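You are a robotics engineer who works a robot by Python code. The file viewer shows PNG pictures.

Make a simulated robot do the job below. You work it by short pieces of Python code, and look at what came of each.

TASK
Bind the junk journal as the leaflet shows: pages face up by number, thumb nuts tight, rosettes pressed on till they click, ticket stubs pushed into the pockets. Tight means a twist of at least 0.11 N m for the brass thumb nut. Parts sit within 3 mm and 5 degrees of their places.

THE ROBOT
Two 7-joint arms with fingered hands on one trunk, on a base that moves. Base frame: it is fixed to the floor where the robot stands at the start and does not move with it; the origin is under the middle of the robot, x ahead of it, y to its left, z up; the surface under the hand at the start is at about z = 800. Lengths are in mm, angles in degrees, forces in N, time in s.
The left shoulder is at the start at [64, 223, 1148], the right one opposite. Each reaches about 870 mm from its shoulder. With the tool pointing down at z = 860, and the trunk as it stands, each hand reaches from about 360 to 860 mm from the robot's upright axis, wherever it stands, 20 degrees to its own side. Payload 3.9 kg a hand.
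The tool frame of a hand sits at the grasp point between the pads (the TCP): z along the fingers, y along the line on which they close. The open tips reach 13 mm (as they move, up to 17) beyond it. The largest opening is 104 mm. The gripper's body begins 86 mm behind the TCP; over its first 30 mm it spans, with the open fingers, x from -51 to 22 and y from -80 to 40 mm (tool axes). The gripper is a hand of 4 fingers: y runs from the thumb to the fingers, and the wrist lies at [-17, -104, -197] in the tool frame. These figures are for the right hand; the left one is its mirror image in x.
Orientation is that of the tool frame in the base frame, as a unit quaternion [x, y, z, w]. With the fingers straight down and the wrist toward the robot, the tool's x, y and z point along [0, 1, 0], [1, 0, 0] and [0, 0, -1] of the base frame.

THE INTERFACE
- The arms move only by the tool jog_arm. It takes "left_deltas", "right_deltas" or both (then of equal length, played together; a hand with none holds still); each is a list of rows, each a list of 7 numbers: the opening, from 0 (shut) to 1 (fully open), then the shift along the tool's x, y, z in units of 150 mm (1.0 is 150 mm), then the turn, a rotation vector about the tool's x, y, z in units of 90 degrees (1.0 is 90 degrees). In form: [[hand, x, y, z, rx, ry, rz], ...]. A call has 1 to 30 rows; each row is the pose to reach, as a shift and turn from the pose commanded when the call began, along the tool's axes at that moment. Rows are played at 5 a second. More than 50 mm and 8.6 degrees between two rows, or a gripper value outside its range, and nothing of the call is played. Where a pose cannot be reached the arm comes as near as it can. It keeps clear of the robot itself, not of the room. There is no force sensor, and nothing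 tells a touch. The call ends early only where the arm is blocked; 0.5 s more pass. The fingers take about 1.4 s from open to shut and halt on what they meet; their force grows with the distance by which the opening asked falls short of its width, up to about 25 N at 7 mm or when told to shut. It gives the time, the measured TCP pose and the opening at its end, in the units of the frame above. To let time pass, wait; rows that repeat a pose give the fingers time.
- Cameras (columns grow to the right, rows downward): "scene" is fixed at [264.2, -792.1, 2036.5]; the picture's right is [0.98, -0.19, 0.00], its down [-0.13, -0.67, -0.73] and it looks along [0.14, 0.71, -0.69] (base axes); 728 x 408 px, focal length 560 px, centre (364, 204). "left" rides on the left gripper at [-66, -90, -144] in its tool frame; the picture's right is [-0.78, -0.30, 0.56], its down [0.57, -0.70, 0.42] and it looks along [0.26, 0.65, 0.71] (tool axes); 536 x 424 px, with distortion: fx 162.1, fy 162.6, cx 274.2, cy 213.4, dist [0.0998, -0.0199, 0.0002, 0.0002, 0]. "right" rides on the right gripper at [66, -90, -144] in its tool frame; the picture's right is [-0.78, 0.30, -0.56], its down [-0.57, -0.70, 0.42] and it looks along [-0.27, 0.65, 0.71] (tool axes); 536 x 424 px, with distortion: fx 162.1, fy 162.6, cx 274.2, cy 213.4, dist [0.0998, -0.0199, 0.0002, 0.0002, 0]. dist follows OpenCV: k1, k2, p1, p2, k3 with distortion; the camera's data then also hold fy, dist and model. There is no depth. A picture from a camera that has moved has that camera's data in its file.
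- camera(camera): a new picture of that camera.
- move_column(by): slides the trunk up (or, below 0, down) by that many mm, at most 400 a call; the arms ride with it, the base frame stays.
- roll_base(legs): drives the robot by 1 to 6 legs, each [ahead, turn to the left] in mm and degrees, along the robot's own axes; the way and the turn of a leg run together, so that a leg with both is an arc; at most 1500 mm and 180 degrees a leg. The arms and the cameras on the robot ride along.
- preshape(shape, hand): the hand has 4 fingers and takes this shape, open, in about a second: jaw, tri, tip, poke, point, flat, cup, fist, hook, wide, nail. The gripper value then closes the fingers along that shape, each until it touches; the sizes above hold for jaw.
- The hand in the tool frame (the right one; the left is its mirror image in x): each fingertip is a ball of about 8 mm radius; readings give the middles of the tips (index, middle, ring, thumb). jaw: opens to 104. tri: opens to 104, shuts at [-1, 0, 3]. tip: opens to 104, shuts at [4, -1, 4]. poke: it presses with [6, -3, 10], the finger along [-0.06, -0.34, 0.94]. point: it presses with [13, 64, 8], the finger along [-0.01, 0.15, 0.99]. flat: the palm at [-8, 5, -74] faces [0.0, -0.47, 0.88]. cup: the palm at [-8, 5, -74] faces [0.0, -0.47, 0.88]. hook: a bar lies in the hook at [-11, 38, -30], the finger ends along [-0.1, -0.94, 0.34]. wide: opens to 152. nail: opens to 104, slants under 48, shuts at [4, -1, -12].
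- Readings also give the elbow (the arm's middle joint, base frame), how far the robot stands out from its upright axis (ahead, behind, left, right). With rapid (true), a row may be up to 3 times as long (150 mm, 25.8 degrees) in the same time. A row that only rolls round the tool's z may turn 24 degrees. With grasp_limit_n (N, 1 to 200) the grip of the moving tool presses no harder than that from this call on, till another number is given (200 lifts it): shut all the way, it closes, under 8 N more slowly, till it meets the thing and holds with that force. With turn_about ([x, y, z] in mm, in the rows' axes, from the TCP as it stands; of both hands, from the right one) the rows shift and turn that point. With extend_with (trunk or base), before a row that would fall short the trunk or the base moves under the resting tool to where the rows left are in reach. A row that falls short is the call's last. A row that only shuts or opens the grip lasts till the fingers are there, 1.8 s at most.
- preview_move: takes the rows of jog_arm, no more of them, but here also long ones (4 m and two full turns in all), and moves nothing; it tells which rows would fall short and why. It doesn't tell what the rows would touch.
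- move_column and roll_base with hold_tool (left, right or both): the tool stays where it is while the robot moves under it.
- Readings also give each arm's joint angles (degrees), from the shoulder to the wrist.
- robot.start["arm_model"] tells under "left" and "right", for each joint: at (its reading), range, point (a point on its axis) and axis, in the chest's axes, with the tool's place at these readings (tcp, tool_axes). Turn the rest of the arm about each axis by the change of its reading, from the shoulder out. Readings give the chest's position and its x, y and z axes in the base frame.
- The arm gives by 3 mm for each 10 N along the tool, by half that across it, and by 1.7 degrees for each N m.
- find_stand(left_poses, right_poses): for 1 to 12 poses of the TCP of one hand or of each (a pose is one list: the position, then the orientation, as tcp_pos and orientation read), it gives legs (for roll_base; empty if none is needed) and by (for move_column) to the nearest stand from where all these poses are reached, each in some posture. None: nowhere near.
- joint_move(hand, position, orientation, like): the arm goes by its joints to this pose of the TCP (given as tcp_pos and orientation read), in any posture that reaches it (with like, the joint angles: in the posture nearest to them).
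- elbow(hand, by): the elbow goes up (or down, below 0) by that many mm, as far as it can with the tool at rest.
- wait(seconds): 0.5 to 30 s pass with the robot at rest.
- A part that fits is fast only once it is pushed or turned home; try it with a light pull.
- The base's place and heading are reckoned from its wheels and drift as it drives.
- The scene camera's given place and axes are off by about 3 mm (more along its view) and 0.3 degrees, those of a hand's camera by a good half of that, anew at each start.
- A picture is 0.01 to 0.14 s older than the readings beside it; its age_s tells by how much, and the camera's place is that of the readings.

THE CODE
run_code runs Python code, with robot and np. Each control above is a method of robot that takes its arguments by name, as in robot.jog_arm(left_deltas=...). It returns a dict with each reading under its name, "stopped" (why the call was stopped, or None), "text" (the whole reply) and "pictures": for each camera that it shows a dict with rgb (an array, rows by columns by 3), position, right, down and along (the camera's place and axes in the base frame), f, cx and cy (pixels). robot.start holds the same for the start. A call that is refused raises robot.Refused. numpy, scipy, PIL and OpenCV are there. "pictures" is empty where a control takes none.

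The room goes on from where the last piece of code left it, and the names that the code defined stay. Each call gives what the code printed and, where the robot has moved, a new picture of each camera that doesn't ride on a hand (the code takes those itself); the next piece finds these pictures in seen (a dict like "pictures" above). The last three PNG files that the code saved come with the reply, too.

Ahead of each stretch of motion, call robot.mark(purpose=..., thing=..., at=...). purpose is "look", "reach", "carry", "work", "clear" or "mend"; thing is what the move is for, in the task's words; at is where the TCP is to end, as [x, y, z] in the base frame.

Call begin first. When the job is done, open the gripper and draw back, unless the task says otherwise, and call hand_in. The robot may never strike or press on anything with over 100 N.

Request:
begin()

```text
The code runs in /workdir/runs/start0.
clock: 0.0
left_tcp_pos: [366.2, 510.5, 1151.6]
left_orientation: [0.707, 0.707, 0.0, 0.0]
left_finger_gap: 103.7
left_shape: jaw
left_fingertips: [[-11.9, 58.6, 3.0], [10.8, 59.8, 4.3], [35.3, 60.5, 0.6], [0.2, -60.1, 0.6]]
left_joint angles: [-16.1, 70.3, 63.8, 121.5, 88.2, -103.7, 11.4]
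left_elbow: [32.6, 504.5, 1078.3]
right_tcp_pos: [504.7, 18.2, 1068.5]
right_orientation: [0.708, 0.707, -0.001, 0.001]
right_finger_gap: 103.6
right_shape: jaw
right_fingertips: [[12.6, 58.8, 2.4], [-11.3, 60.0, 4.3], [-35.2, 58.4, -0.4], [0.2, -60.1, 1.7]]
right_joint angles: [89.7, 48.2, -58.8, 105.5, -113.4, 93.6, -107.2]
right_elbow: [355.0, -335.4, 1215.6]
trunk travel left (down, up): [-600.0, 340.0]
robot x, y, heading: [1.4, -0.9, 0.2]
stands out: [582.0, 235.0, 567.0, 399.0]
chest position: [1.3, -0.7, 1148.2]
chest axes: [[1.0, 0.0, -0.0001], [0.0, 1.0, -0.0002], [0.0001, 0.0002, 1.0]]
at 0 s; pictures: scene
```

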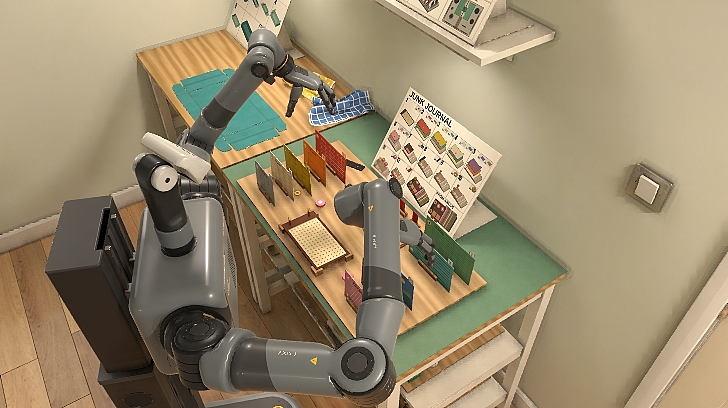

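```python
from PIL import Image
import cv2, json
print(robot.start.keys())
def save(p,name,scale=1):
    im=Image.fromarray(p['rgb'].astype(np.uint8))
    if scale!=1: im=im.resize((int(im.width*scale),int(im.height*scale)),Image.LANCZOS)
    im.save(name)
pics={}
for c in ['scene','left','right']:
    r=robot.camera(camera=c)
    p=r['pictures'][c]; pics[c]=p
    print(c,{k:v for k,v in p.items() if k!='rgb'})
    save(p,c+'.png',2)
print(robot.start['arm_model'])
print(r['text'])
```

```text
dict_keys(['stopped', 'text', 'clock', 'left_tcp_pos', 'left_orientation', 'left_finger_gap', 'left_shape', 'left_fingertips', 'left_joint angles', 'left_elbow', 'right_tcp_pos', 'right_orientation', 'right_finger_gap', 'right_shape', 'right_fingertips', 'right_joint angles', 'right_elbow', 'trunk travel left (down, up)', 'robot x, y, heading', 'stands out', 'chest position', 'chest axes', 'pictures', 'arm_model'])
scene {'position': array([ 264.2, -792.1, 2036.5]), 'right': array([ 0.9819, -0.1896,  0.    ]), 'down': array([-0.1303, -0.6747, -0.7265]), 'along': array([ 0.1377,  0.7133, -0.6872]), 'f': 560.5, 'cx': 364.0, 'cy': 204.0, 'age_s': 0.019}
left {'position': array([ 275.4,  444.9, 1295.8]), 'right': array([-0.2967, -0.7763, -0.5561]), 'down': array([-0.7015,  0.5723, -0.4247]), 'along': array([ 0.648 ,  0.2641, -0.7144]), 'f': 162.1, 'cx': 274.2, 'cy': 213.4, 'fy': 162.6, 'dist': array([ 0.0998, -0.0199,  0.0002,  0.0002,  0.    ]), 'model': 'radial', 'age_s': 0.049}
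right {'position': array([ 414.9,   82.1, 1211.6]), 'right': array([ 0.2973, -0.775 ,  0.5576]), 'down': array([-0.7006, -0.5739, -0.4241]), 'along': array([ 0.6487, -0.2646, -0.7136]), 'f': 162.1, 'cx': 274.2, 'cy': 213.4, 'fy': 162.6, 'dist': array([ 0.0998, -0.0199,  0.0002,  0.0002,  0.    ]), 'model': 'radial', 'age_s': 0.042}
{'left': {'at': [-16.08, 70.29, 63.85, 121.49, 88.16, -103.74, 11.42], 'range': [[-66.0, 170.0], [-23.0, 147.0], [-147.0, 147.0], [2.0, 144.0], [-164.0, 164.0], [-115.0, 115.0], [-172.0, 172.0]], 'point': [[69.8, 153.4, 0.1], [64.1, 222.6, 0.9], [49.7, 303.7, -26.4], [34.6, 503.2, -69.2], [107.4, 511.4, 16.9], [260.3, 527.1, 201.0], [293.4, 527.1, 157.1]], 'axis': [[0.0, -0.9553, -0.2957], [0.9609, 0.0819, -0.2644], [0.1662, -0.9345, 0.3147], [0.765, -0.0791, -0.6392], [-0.6174, 0.1923, -0.7628], [-0.1587, -0.9802, -0.1187], [-0.6018, 0.0007, 0.7986]], 'slides': [False, False, False, False, False, False, False], 'tcp': [364.7, 510.2, 4.5], 'tool_axes': [[0.0006, 1.0, -0.0005], [1.0, -0.0006, 0.0], [0.0, -0.0005, -1.0]]}, 'right': {'at': [89.65, 48.15, -58.77, 105.49, -113.41, 93.55, -107.18], 'range': [[-66.0, 170.0], [-23.0, 147.0], [-147.0, 147.0], [2.0, 144.0], [-164.0, 164.0], [-115.0, 115.0], [-172.0, 172.0]], 'point': [[69.8, -153.7, 0.1], [90.4, -217.2, 19.6], [164.8, -260.0, 32.3], [351.5, -334.4, 70.3], [401.3, -237.8, 101.5], [400.2, 1.4, 118.7], [433.3, 1.4, 74.8]], 'axis': [[0.0, -0.9554, 0.2954], [-0.006, -0.2954, -0.9554], [0.8574, -0.4931, 0.1471], [-0.2617, -0.1717, 0.9498], [0.198, 0.9536, 0.227], [-0.7629, 0.2953, -0.5751], [0.602, 0.0001, -0.7985]], 'slides': [False, False, False, False, False, False, False], 'tcp': [504.7, 18.2, -77.8], 'tool_axes': [[-0.0001, 1.0, 0.0], [1.0, 0.0001, 0.0002], [0.0002, 0.0, -1.0]]}}
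taken
at 0 s; pictures: scene.png, left.png, right.png
```

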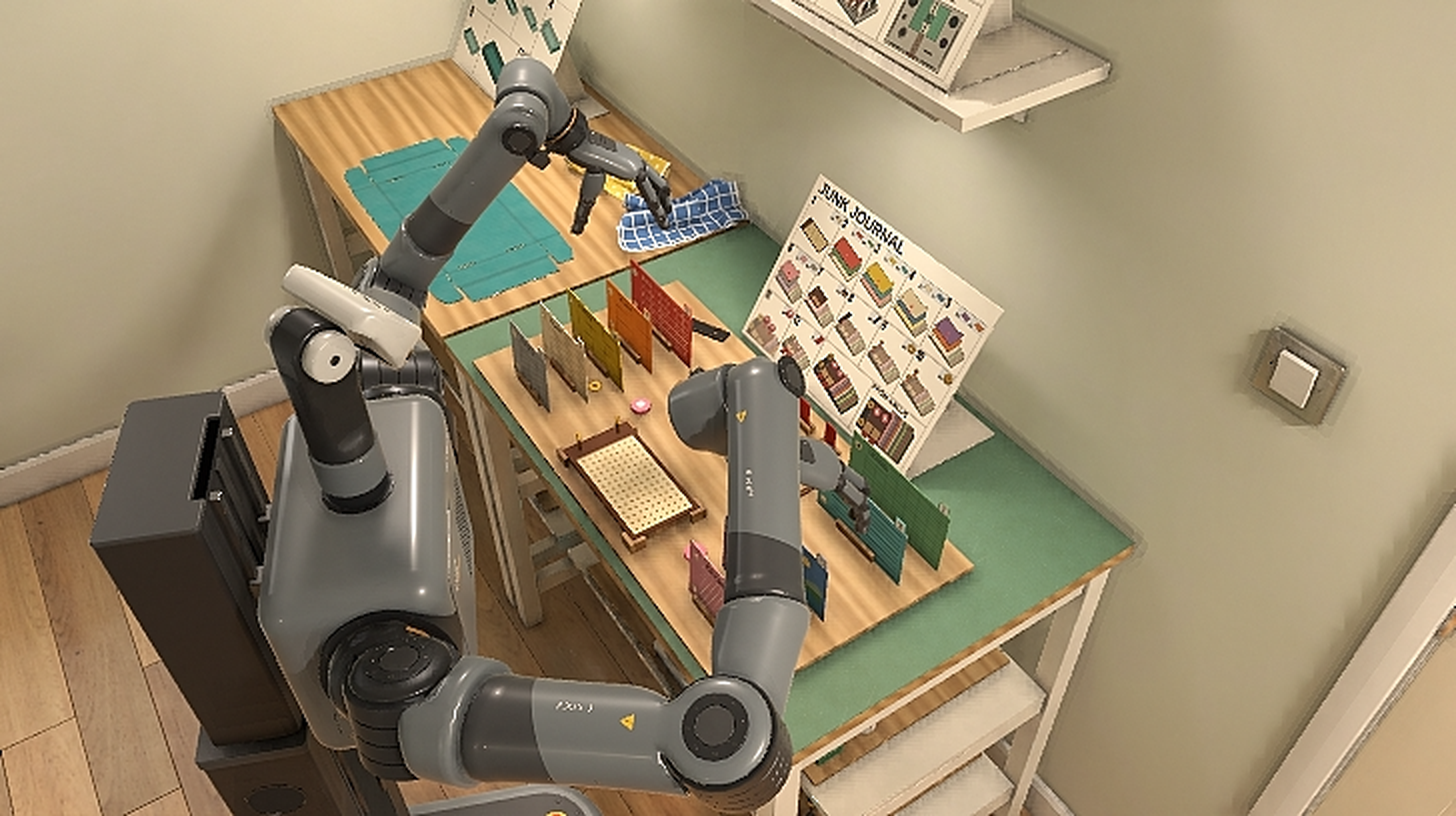

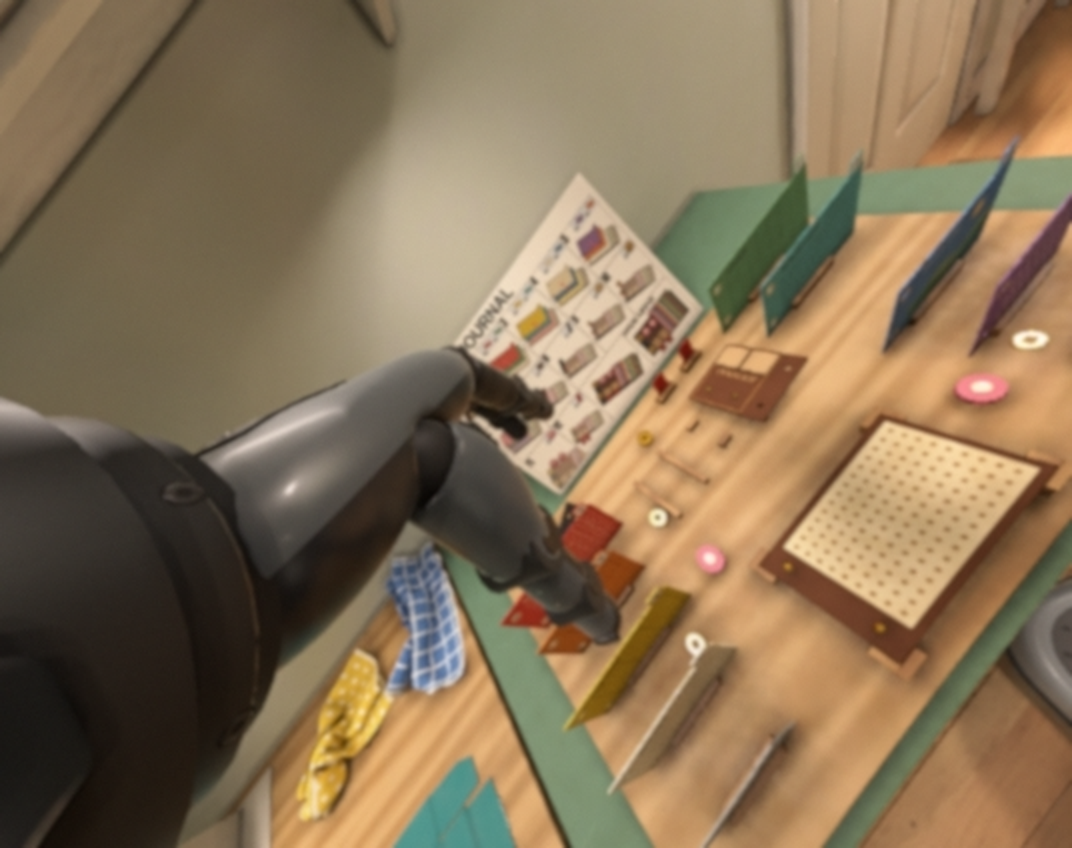

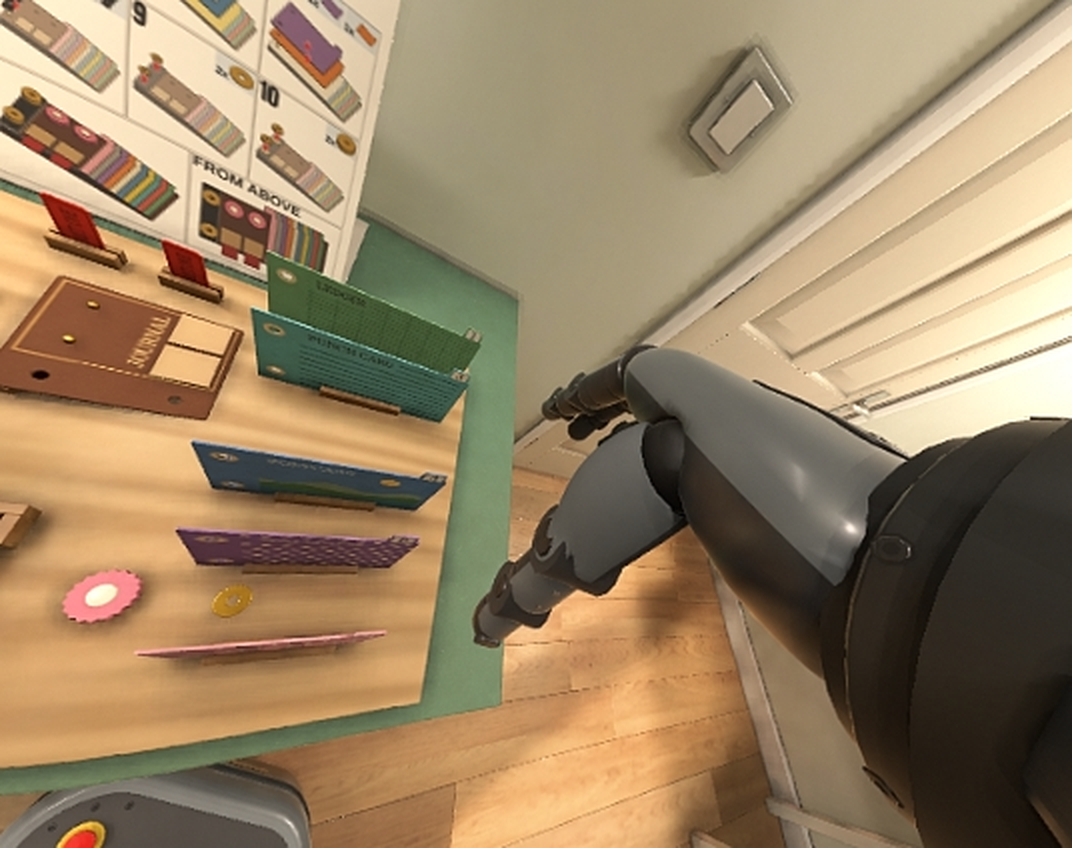

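```python
def crop(p,box,name,scale=6):
    im=Image.fromarray(p['rgb'].astype(np.uint8)).crop(box)
    im=im.resize((int(im.width*scale),int(im.height*scale)),Image.BICUBIC); im.save(name)
crop(pics['scene'],(365,80,510,245),'a.png',7)
crop(pics['right'],(0,0,220,200),'b.png',6)
crop(pics['scene'],(230,120,420,350),'c.png',5)
```

```text
at 0 s; pictures: a.png, b.png, c.png
```

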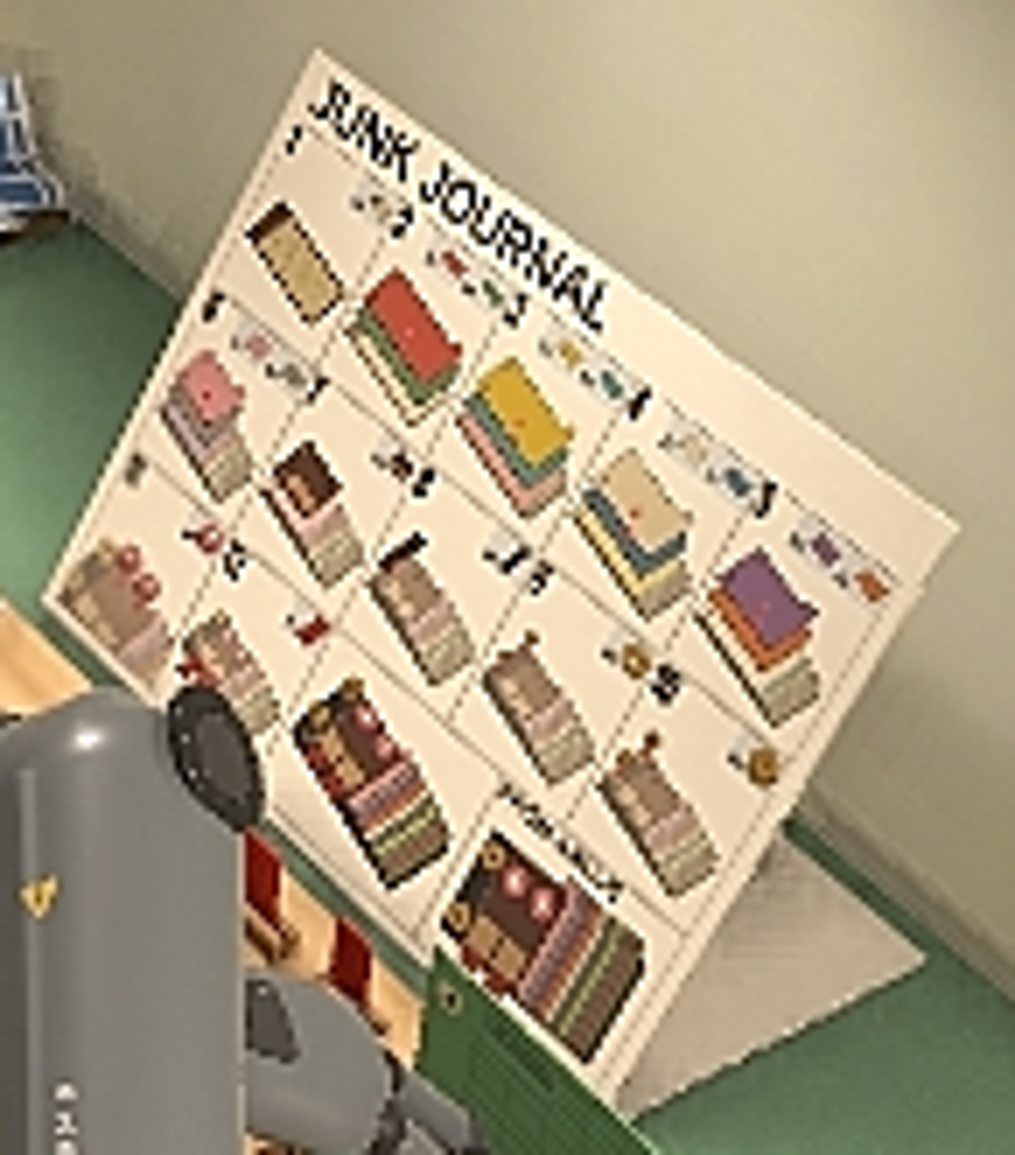

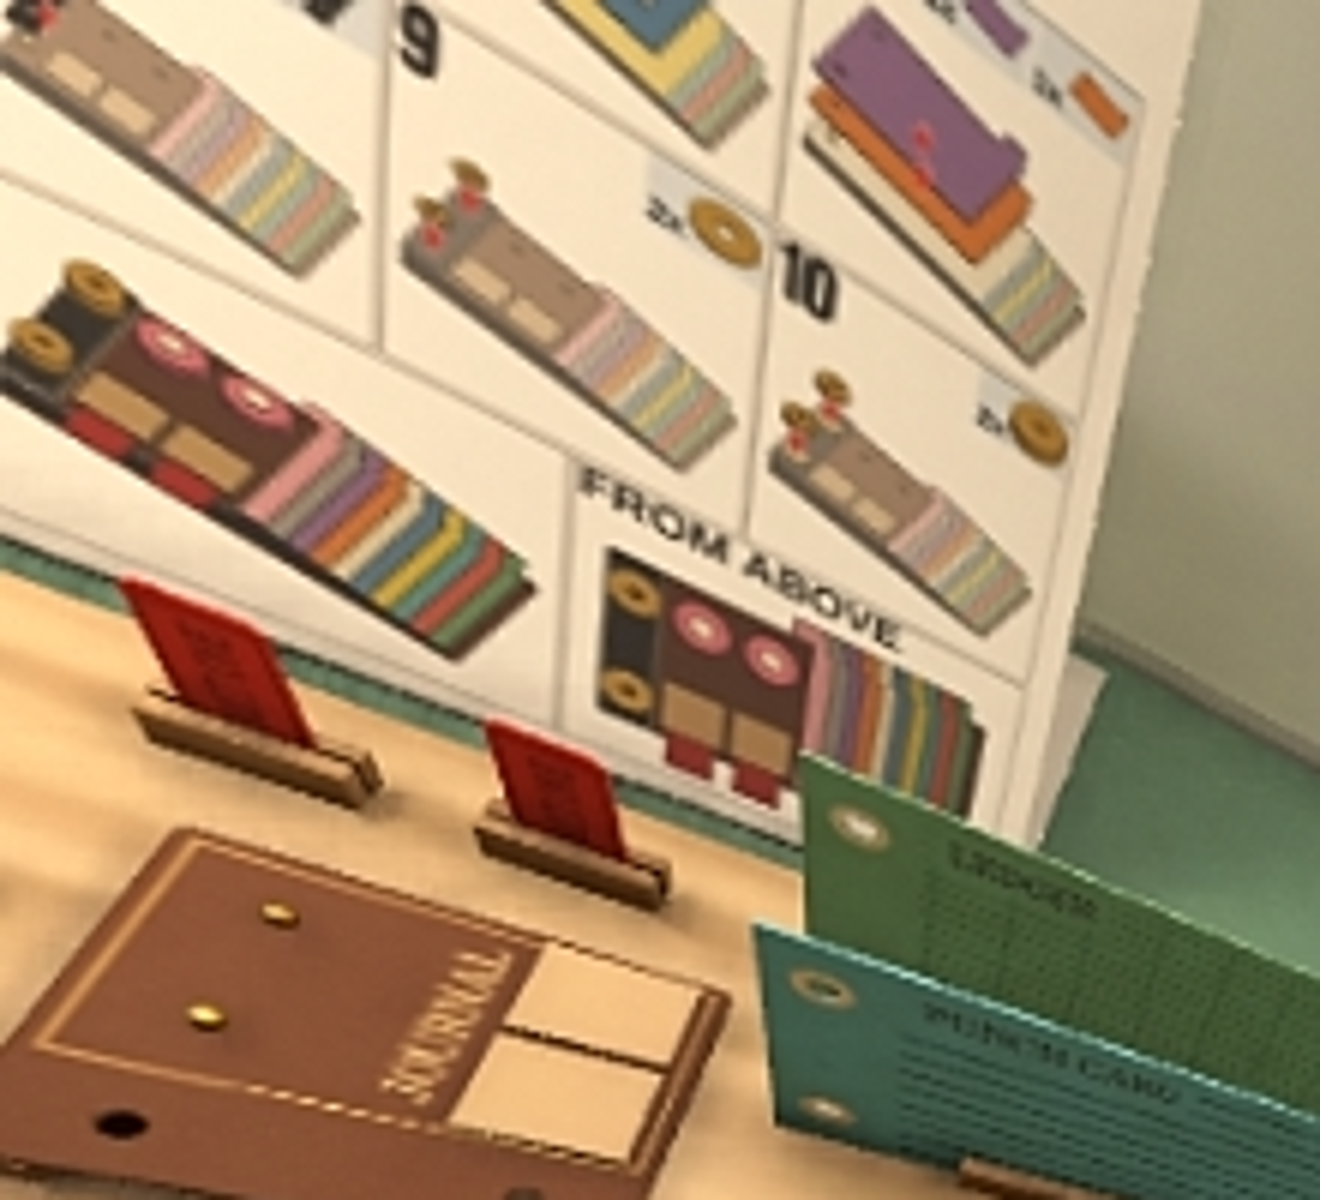

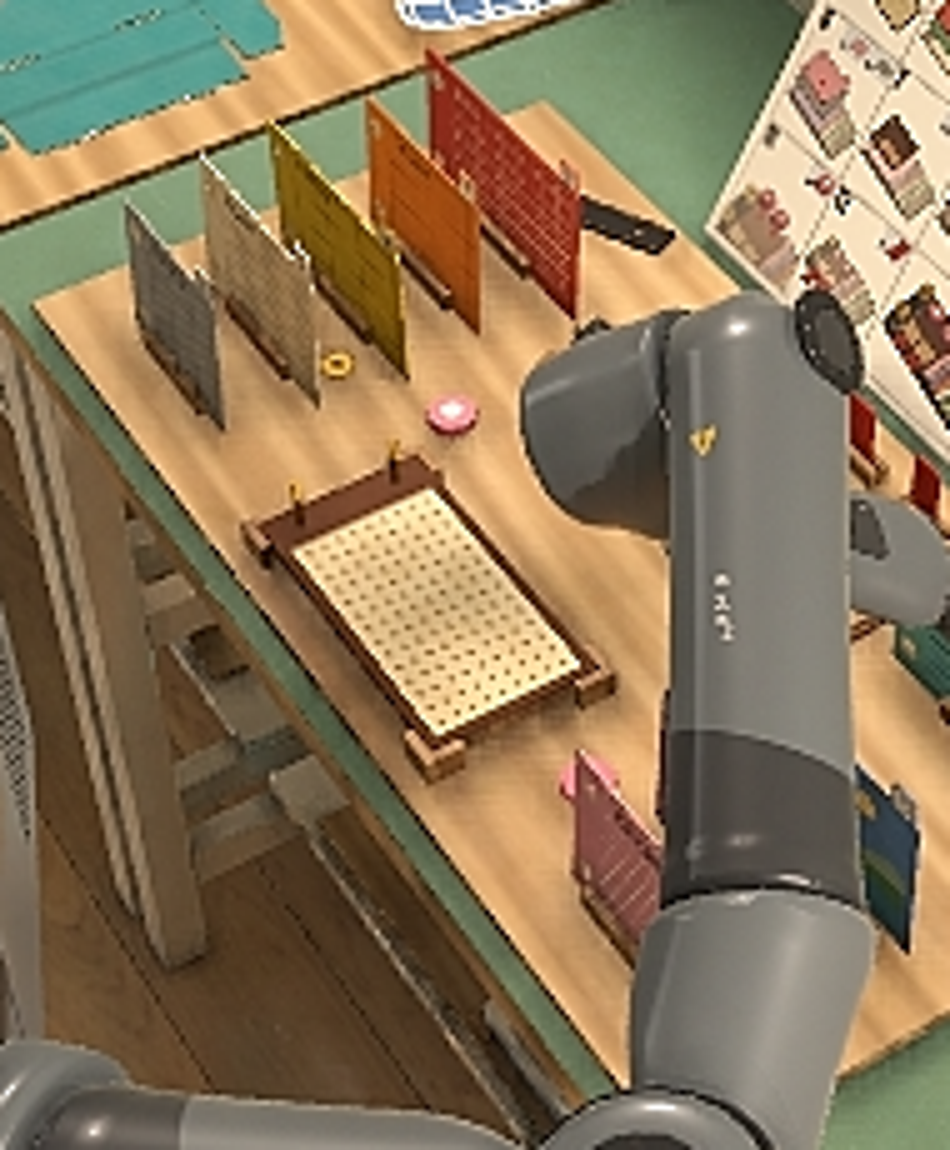

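```python
import time
from scipy.spatial.transform import Rotation as Rot, Slerp
from scipy.optimize import least_squares
from PIL import ImageDraw
np.set_printoptions(precision=2,suppress=True,linewidth=160)
def camR(p):
    M=np.array([p['right'],p['down'],p['along']],float)
    u,s,vt=np.linalg.svd(M); return u@vt
def proj(p,P):
    P=np.asarray(P,float); q=(P-p['position'])@camR(p).T
    x=q[...,0]/q[...,2]; y=q[...,1]/q[...,2]
    if 'dist' in p:
        k1,k2,p1,p2,k3=p['dist']; r2=x*x+y*y
        f=1+k1*r2+k2*r2*r2
        xd=x*f+2*p1*x*y+p2*(r2+2*x*x); yd=y*f+p1*(r2+2*y*y)+2*p2*x*y
        bad=(r2>4.6)|(q[...,2]<=0)
        x=np.where(bad,-50,xd); y=np.where(bad,-50,yd)
    return np.stack([p['cx']+p['f']*x,p['cy']+p.get('fy',p['f'])*y],-1)
def ray(p,uv):
    xd=(uv[0]-p['cx'])/p['f']; yd=(uv[1]-p['cy'])/p.get('fy',p['f']); x,y=xd,yd
    if 'dist' in p:
        k1,k2,p1,p2,k3=p['dist']
        for i in range(40):
            r2=x*x+y*y; f=1+k1*r2+k2*r2*r2
            x=(xd-(2*p1*x*y+p2*(r2+2*x*x)))/f; y=(yd-(p1*(r2+2*y*y)+2*p2*x*y))/f
    d=camR(p).T@np.array([x,y,1.]); return d/np.linalg.norm(d)
def onz(p,uv,z):
    d=ray(p,uv); return p['position']+d*(z-p['position'][2])/d[2]
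def onplane(p,uv,P0,n):
    d=ray(p,uv); n=np.asarray(n,float); return p['position']+d*((np.asarray(P0)-p['position'])@n)/(d@n)
def tri(obs):
    A=np.zeros((3,3)); b=np.zeros(3)
    for p,uv in obs:
        d=ray(p,uv); M=np.eye(3)-np.outer(d,d); A+=M; b+=M@p['position']
    X=np.linalg.solve(A,b)
    X=least_squares(lambda X:np.concatenate([proj(p,X)-uv for p,uv in obs]),X).x
    return X,[np.round(proj(p,X)-uv,1) for p,uv in obs]
def planeview(p,O,U,V,ur,vr,s,name=None,grid=20,marks=None):
    # picture right = U (ur[0]..ur[1]); picture down = V
    us=np.arange(int(abs(ur[1]-ur[0])*s))/s*np.sign(ur[1]-ur[0])+ur[0]; vs=np.arange(int(abs(vr[1]-vr[0])*s))/s*np.sign(vr[1]-vr[0])+vr[0]
    uu,vv=np.meshgrid(us,vs)
    P=np.asarray(O,float)+uu[...,None]*np.asarray(U,float)+vv[...,None]*np.asarray(V,float)
    uv=proj(p,P).astype(np.float32)+np.float32(PIXOFF)
    im=cv2.remap(p['rgb'].astype(np.uint8),uv[...,0],uv[...,1],cv2.INTER_CUBIC)
    I=Image.fromarray(im)
    if grid:
        d=ImageDraw.Draw(I,'RGBA')
        for u in np.arange(np.ceil(min(ur)/grid)*grid,max(ur)+1e-6,grid):
            X=abs(u-ur[0])*s; d.line([(X,0),(X,I.height)],fill=(0,255,255,50)); d.text((X+2,2),'%g'%u,fill=(0,0,255,255))
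        for v in np.arange(np.ceil(min(vr)/grid)*grid,max(vr)+1e-6,grid):
            Y=abs(v-vr[0])*s; d.line([(0,Y),(I.width,Y)],fill=(0,255,255,50)); d.text((2,Y+2),'%g'%v,fill=(0,0,255,255))
    if marks is not None:
        d=ImageDraw.Draw(I,'RGBA')
        for (u,v) in marks:
            X=(u-ur[0])*np.sign(ur[1]-ur[0])*s; Y=(v-vr[0])*np.sign(vr[1]-vr[0])*s
            d.line([(X-6,Y),(X+6,Y)],fill=(0,255,0,255)); d.line([(X,Y-6),(X,Y+6)],fill=(0,255,0,255))
    if name: I.save(name)
    return I
PIXOFF=0.0
def top(p,z,xr,yr,s,name=None,grid=20,marks=None):
    return planeview(p,[0,0,z],[0,1,0],[1,0,0],(max(yr),min(yr)),(max(xr),min(xr)),s,name,grid,None if marks is None else [(m[1],m[0]) for m in marks])
top(pics['scene'],800,(250,850),(-300,550),1.5,'a.png',50)
top(pics['left'],800,(250,850),(-300,550),1.5,'b.png',50)
top(pics['right'],800,(250,850),(-300,550),1.5,'c.png',50)
```

```text
at 0 s; pictures: a.png, b.png, c.png
```

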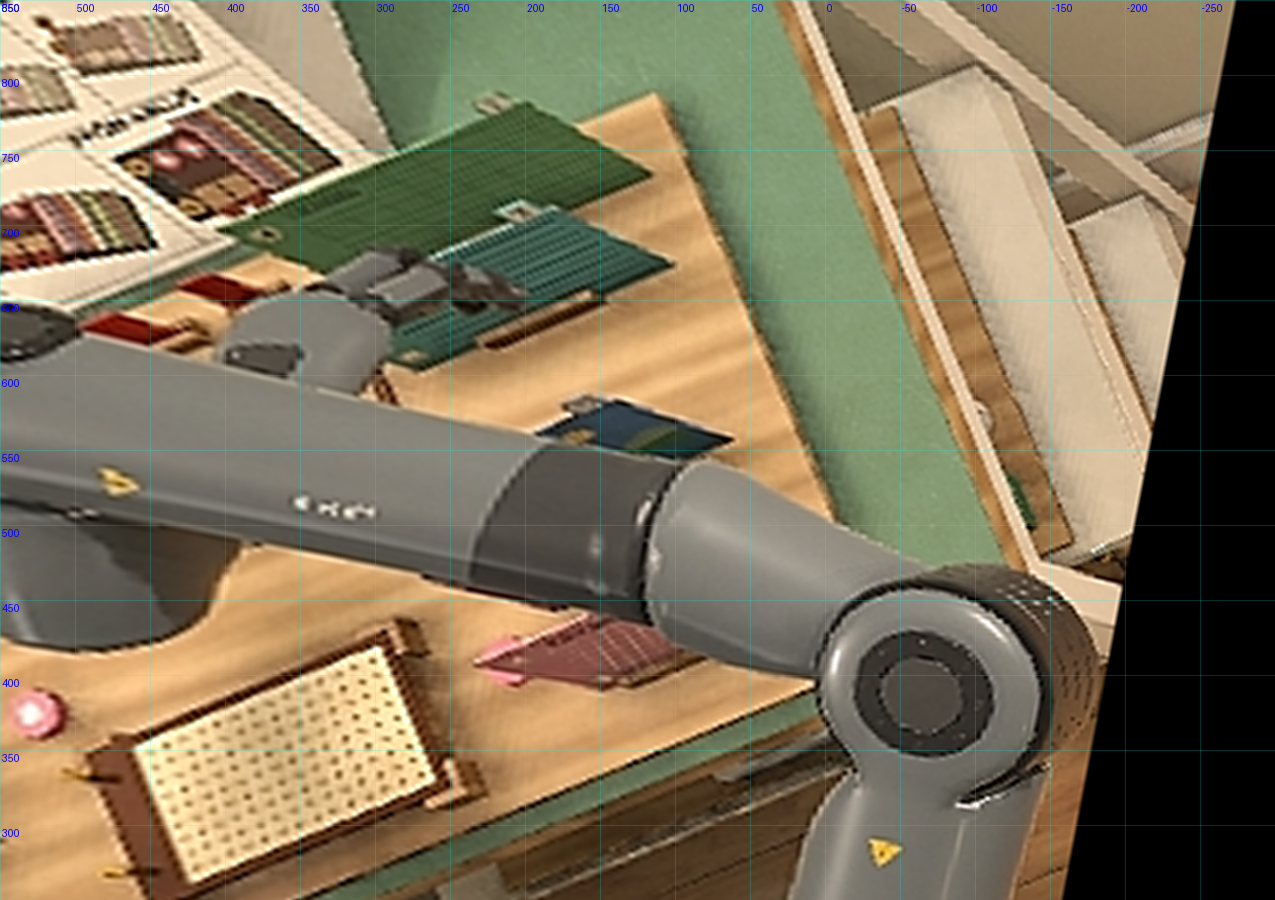

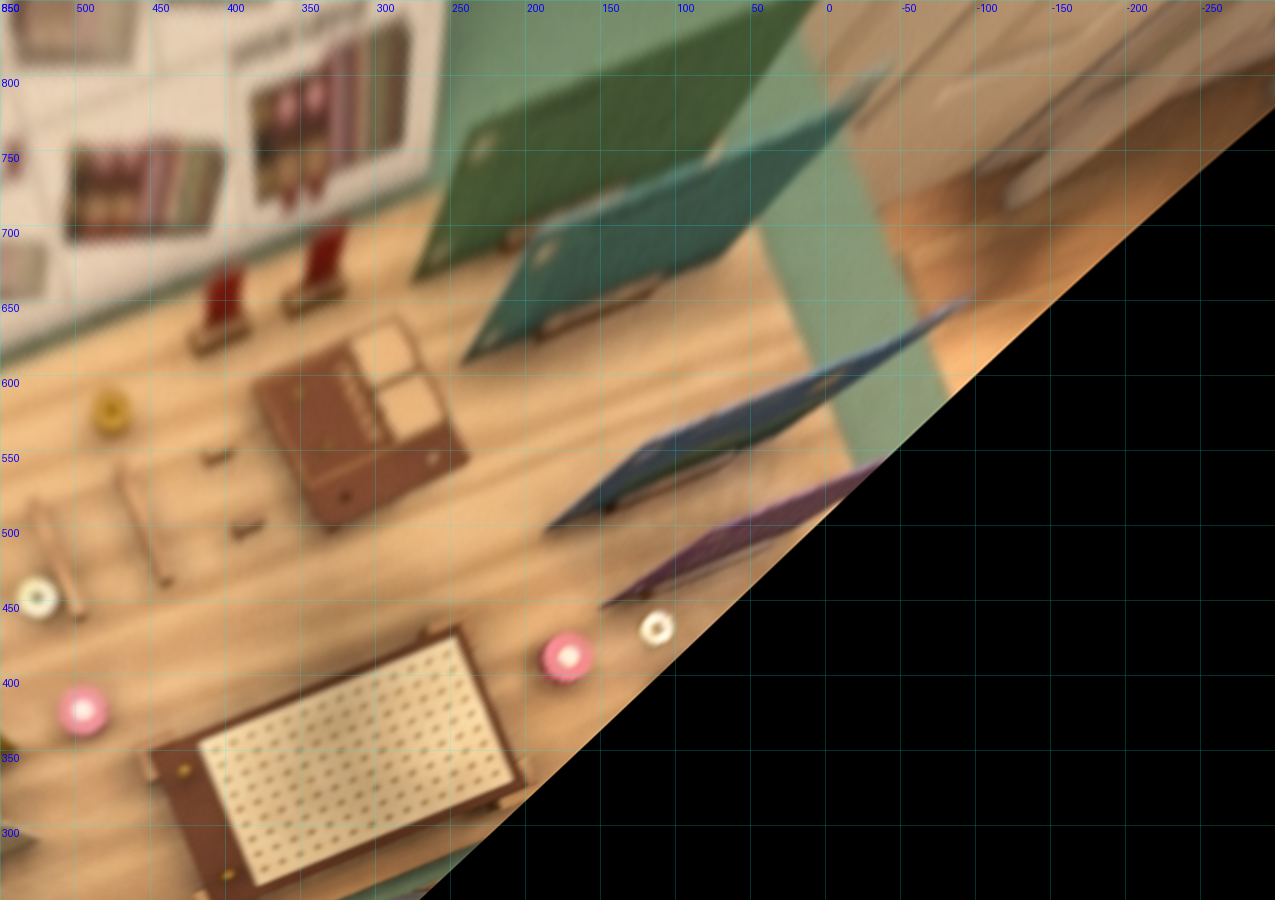

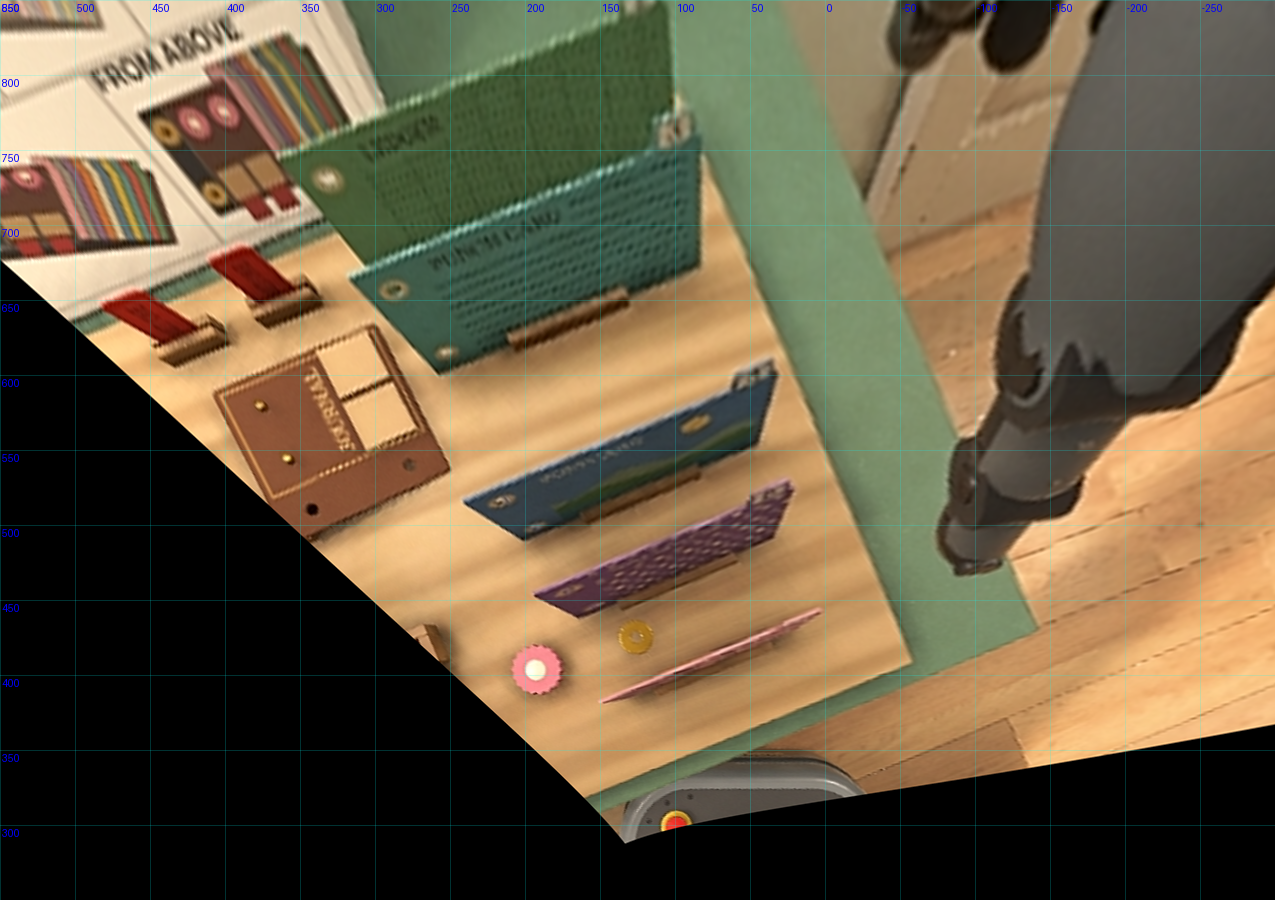

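```python
def fromtop(p,z,x,y): return proj(p,[x,y,z])
def px(X,Y): return (850-Y/1.5,550-X/1.5)
def T(*l):
    obs=[(pics[c],fromtop(pics[c],800,*px(X,Y))) for c,X,Y in l]
    return tri(obs)
print('washerR',T(('left',657,628),('right',636,637)))
print('rosR',T(('left',568,657),('right',536,669)))
print('rosL',T(('left',82,710),('scene',37,714)))
print('cover hole',T(('left',345,496),('right',312,509)))
print('cover hole2',T(('left',433,458),('right',409,465)))
print('teal bl',T(('left',462,363),('right',440,374),('scene',418,372)))
print('teal br',T(('left',718,258),('right',700,267),('scene',676,265)))
print('teal tl',T(('left',537,232),('right',348,276)))
print('green tl',T(('left',470,130),('right',277,158),('scene',219,230)))
print('green tr',T(('right',670,3),('scene',530,100)))
print('endpaper',T(('left',457,636),('scene',380,646)))
print('endpaper',T(('left',514,780),('scene',436,783)))
print('endpaper',T(('left',198,743),('scene',133,748)))
print('endpaper',T(('left',258,886),('scene',190,885)))
print('post',T(('left',184,770),('scene',66,773)))
print('post',T(('left',229,875),('scene',106,873)))
```

```text
washerR (array([425.15, 124.33, 818.11]), [array([0.2, 0.2]), array([ 0. , -0.3])])
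rosR (array([404.73, 185.72, 826.02]), [array([0., 0.]), array([ 0., -0.])])
rosL (array([370.62, 492.2 , 830.89]), [array([-0.1, -0.1]), array([-0.2,  0.1])])
cover hole (array([505.26, 326.45, 825.21]), [array([0.4, 0.4]), array([ 0.1, -0.3])])
cover hole2 (array([534.27, 268.37, 818.96]), [array([0., 0.]), array([ 0., -0.])])
teal bl (array([593.74, 249.88, 820.08]), [array([0.3, 0.1]), array([ 0. , -1.2]), array([-0.6,  1.2])])
teal br (array([664.29,  84.37, 817.5 ]), [array([-0.1, -0.1]), array([ 0.3, -1.1]), array([-0.9,  0.9])])
teal tl (array([595.53, 251.57, 916.31]), [array([0.3, 0.3]), array([ 0.1, -0.2])])
green tl (array([651.99, 285.64, 916.72]), [array([-0.8, -0.6]), array([ 0. , -0.4]), array([-0.8,  1.5])])
green tr (array([730.77,  99.18, 916.16]), [array([ 0.2, -1.6]), array([-0.8,  1.5])])
endpaper (array([414.  , 261.37, 839.96]), [array([-0. , -0.1]), array([-0.1,  0. ])])
endpaper (array([325.75, 226.04, 839.12]), [array([-0., -0.]), array([-0.1,  0. ])])
endpaper (array([348.26, 420.18, 840.54]), [array([-0., -0.]), array([-0.1,  0. ])])
endpaper (array([260.58, 383.51, 840.49]), [array([0. , 0.1]), array([ 0.1, -0. ])])
post (array([328.32, 429.75, 872.21]), [array([-0.2, -0.3]), array([-0.7,  0.2])])
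post (array([267.93, 404.34, 872.93]), [array([0., 0.]), array([ 0.1, -0. ])])
at 0 s; pictures: none, as the robot has not moved
```

```python
TH=np.radians(22.4)
RT=np.array([[np.cos(TH),-np.sin(TH),0],[np.sin(TH),np.cos(TH),0],[0,0,1]])  # table->base
def t2b(P): return np.asarray(P,float)@RT.T
def b2t(P): return np.asarray(P,float)@RT
def tcam(p):
    q=dict(p)
    for k in ['position','right','down','along']: q[k]=b2t(p[k])
    return q
P0={c:tcam(pics[c]) for c in pics}
for c,n in zip(['scene','left','right'],'abc'):
    top(P0[c],819,(330,850),(-260,620),1.6,n+'.png',50)
```

```text
at 0 s; pictures: a.png, b.png, c.png
```

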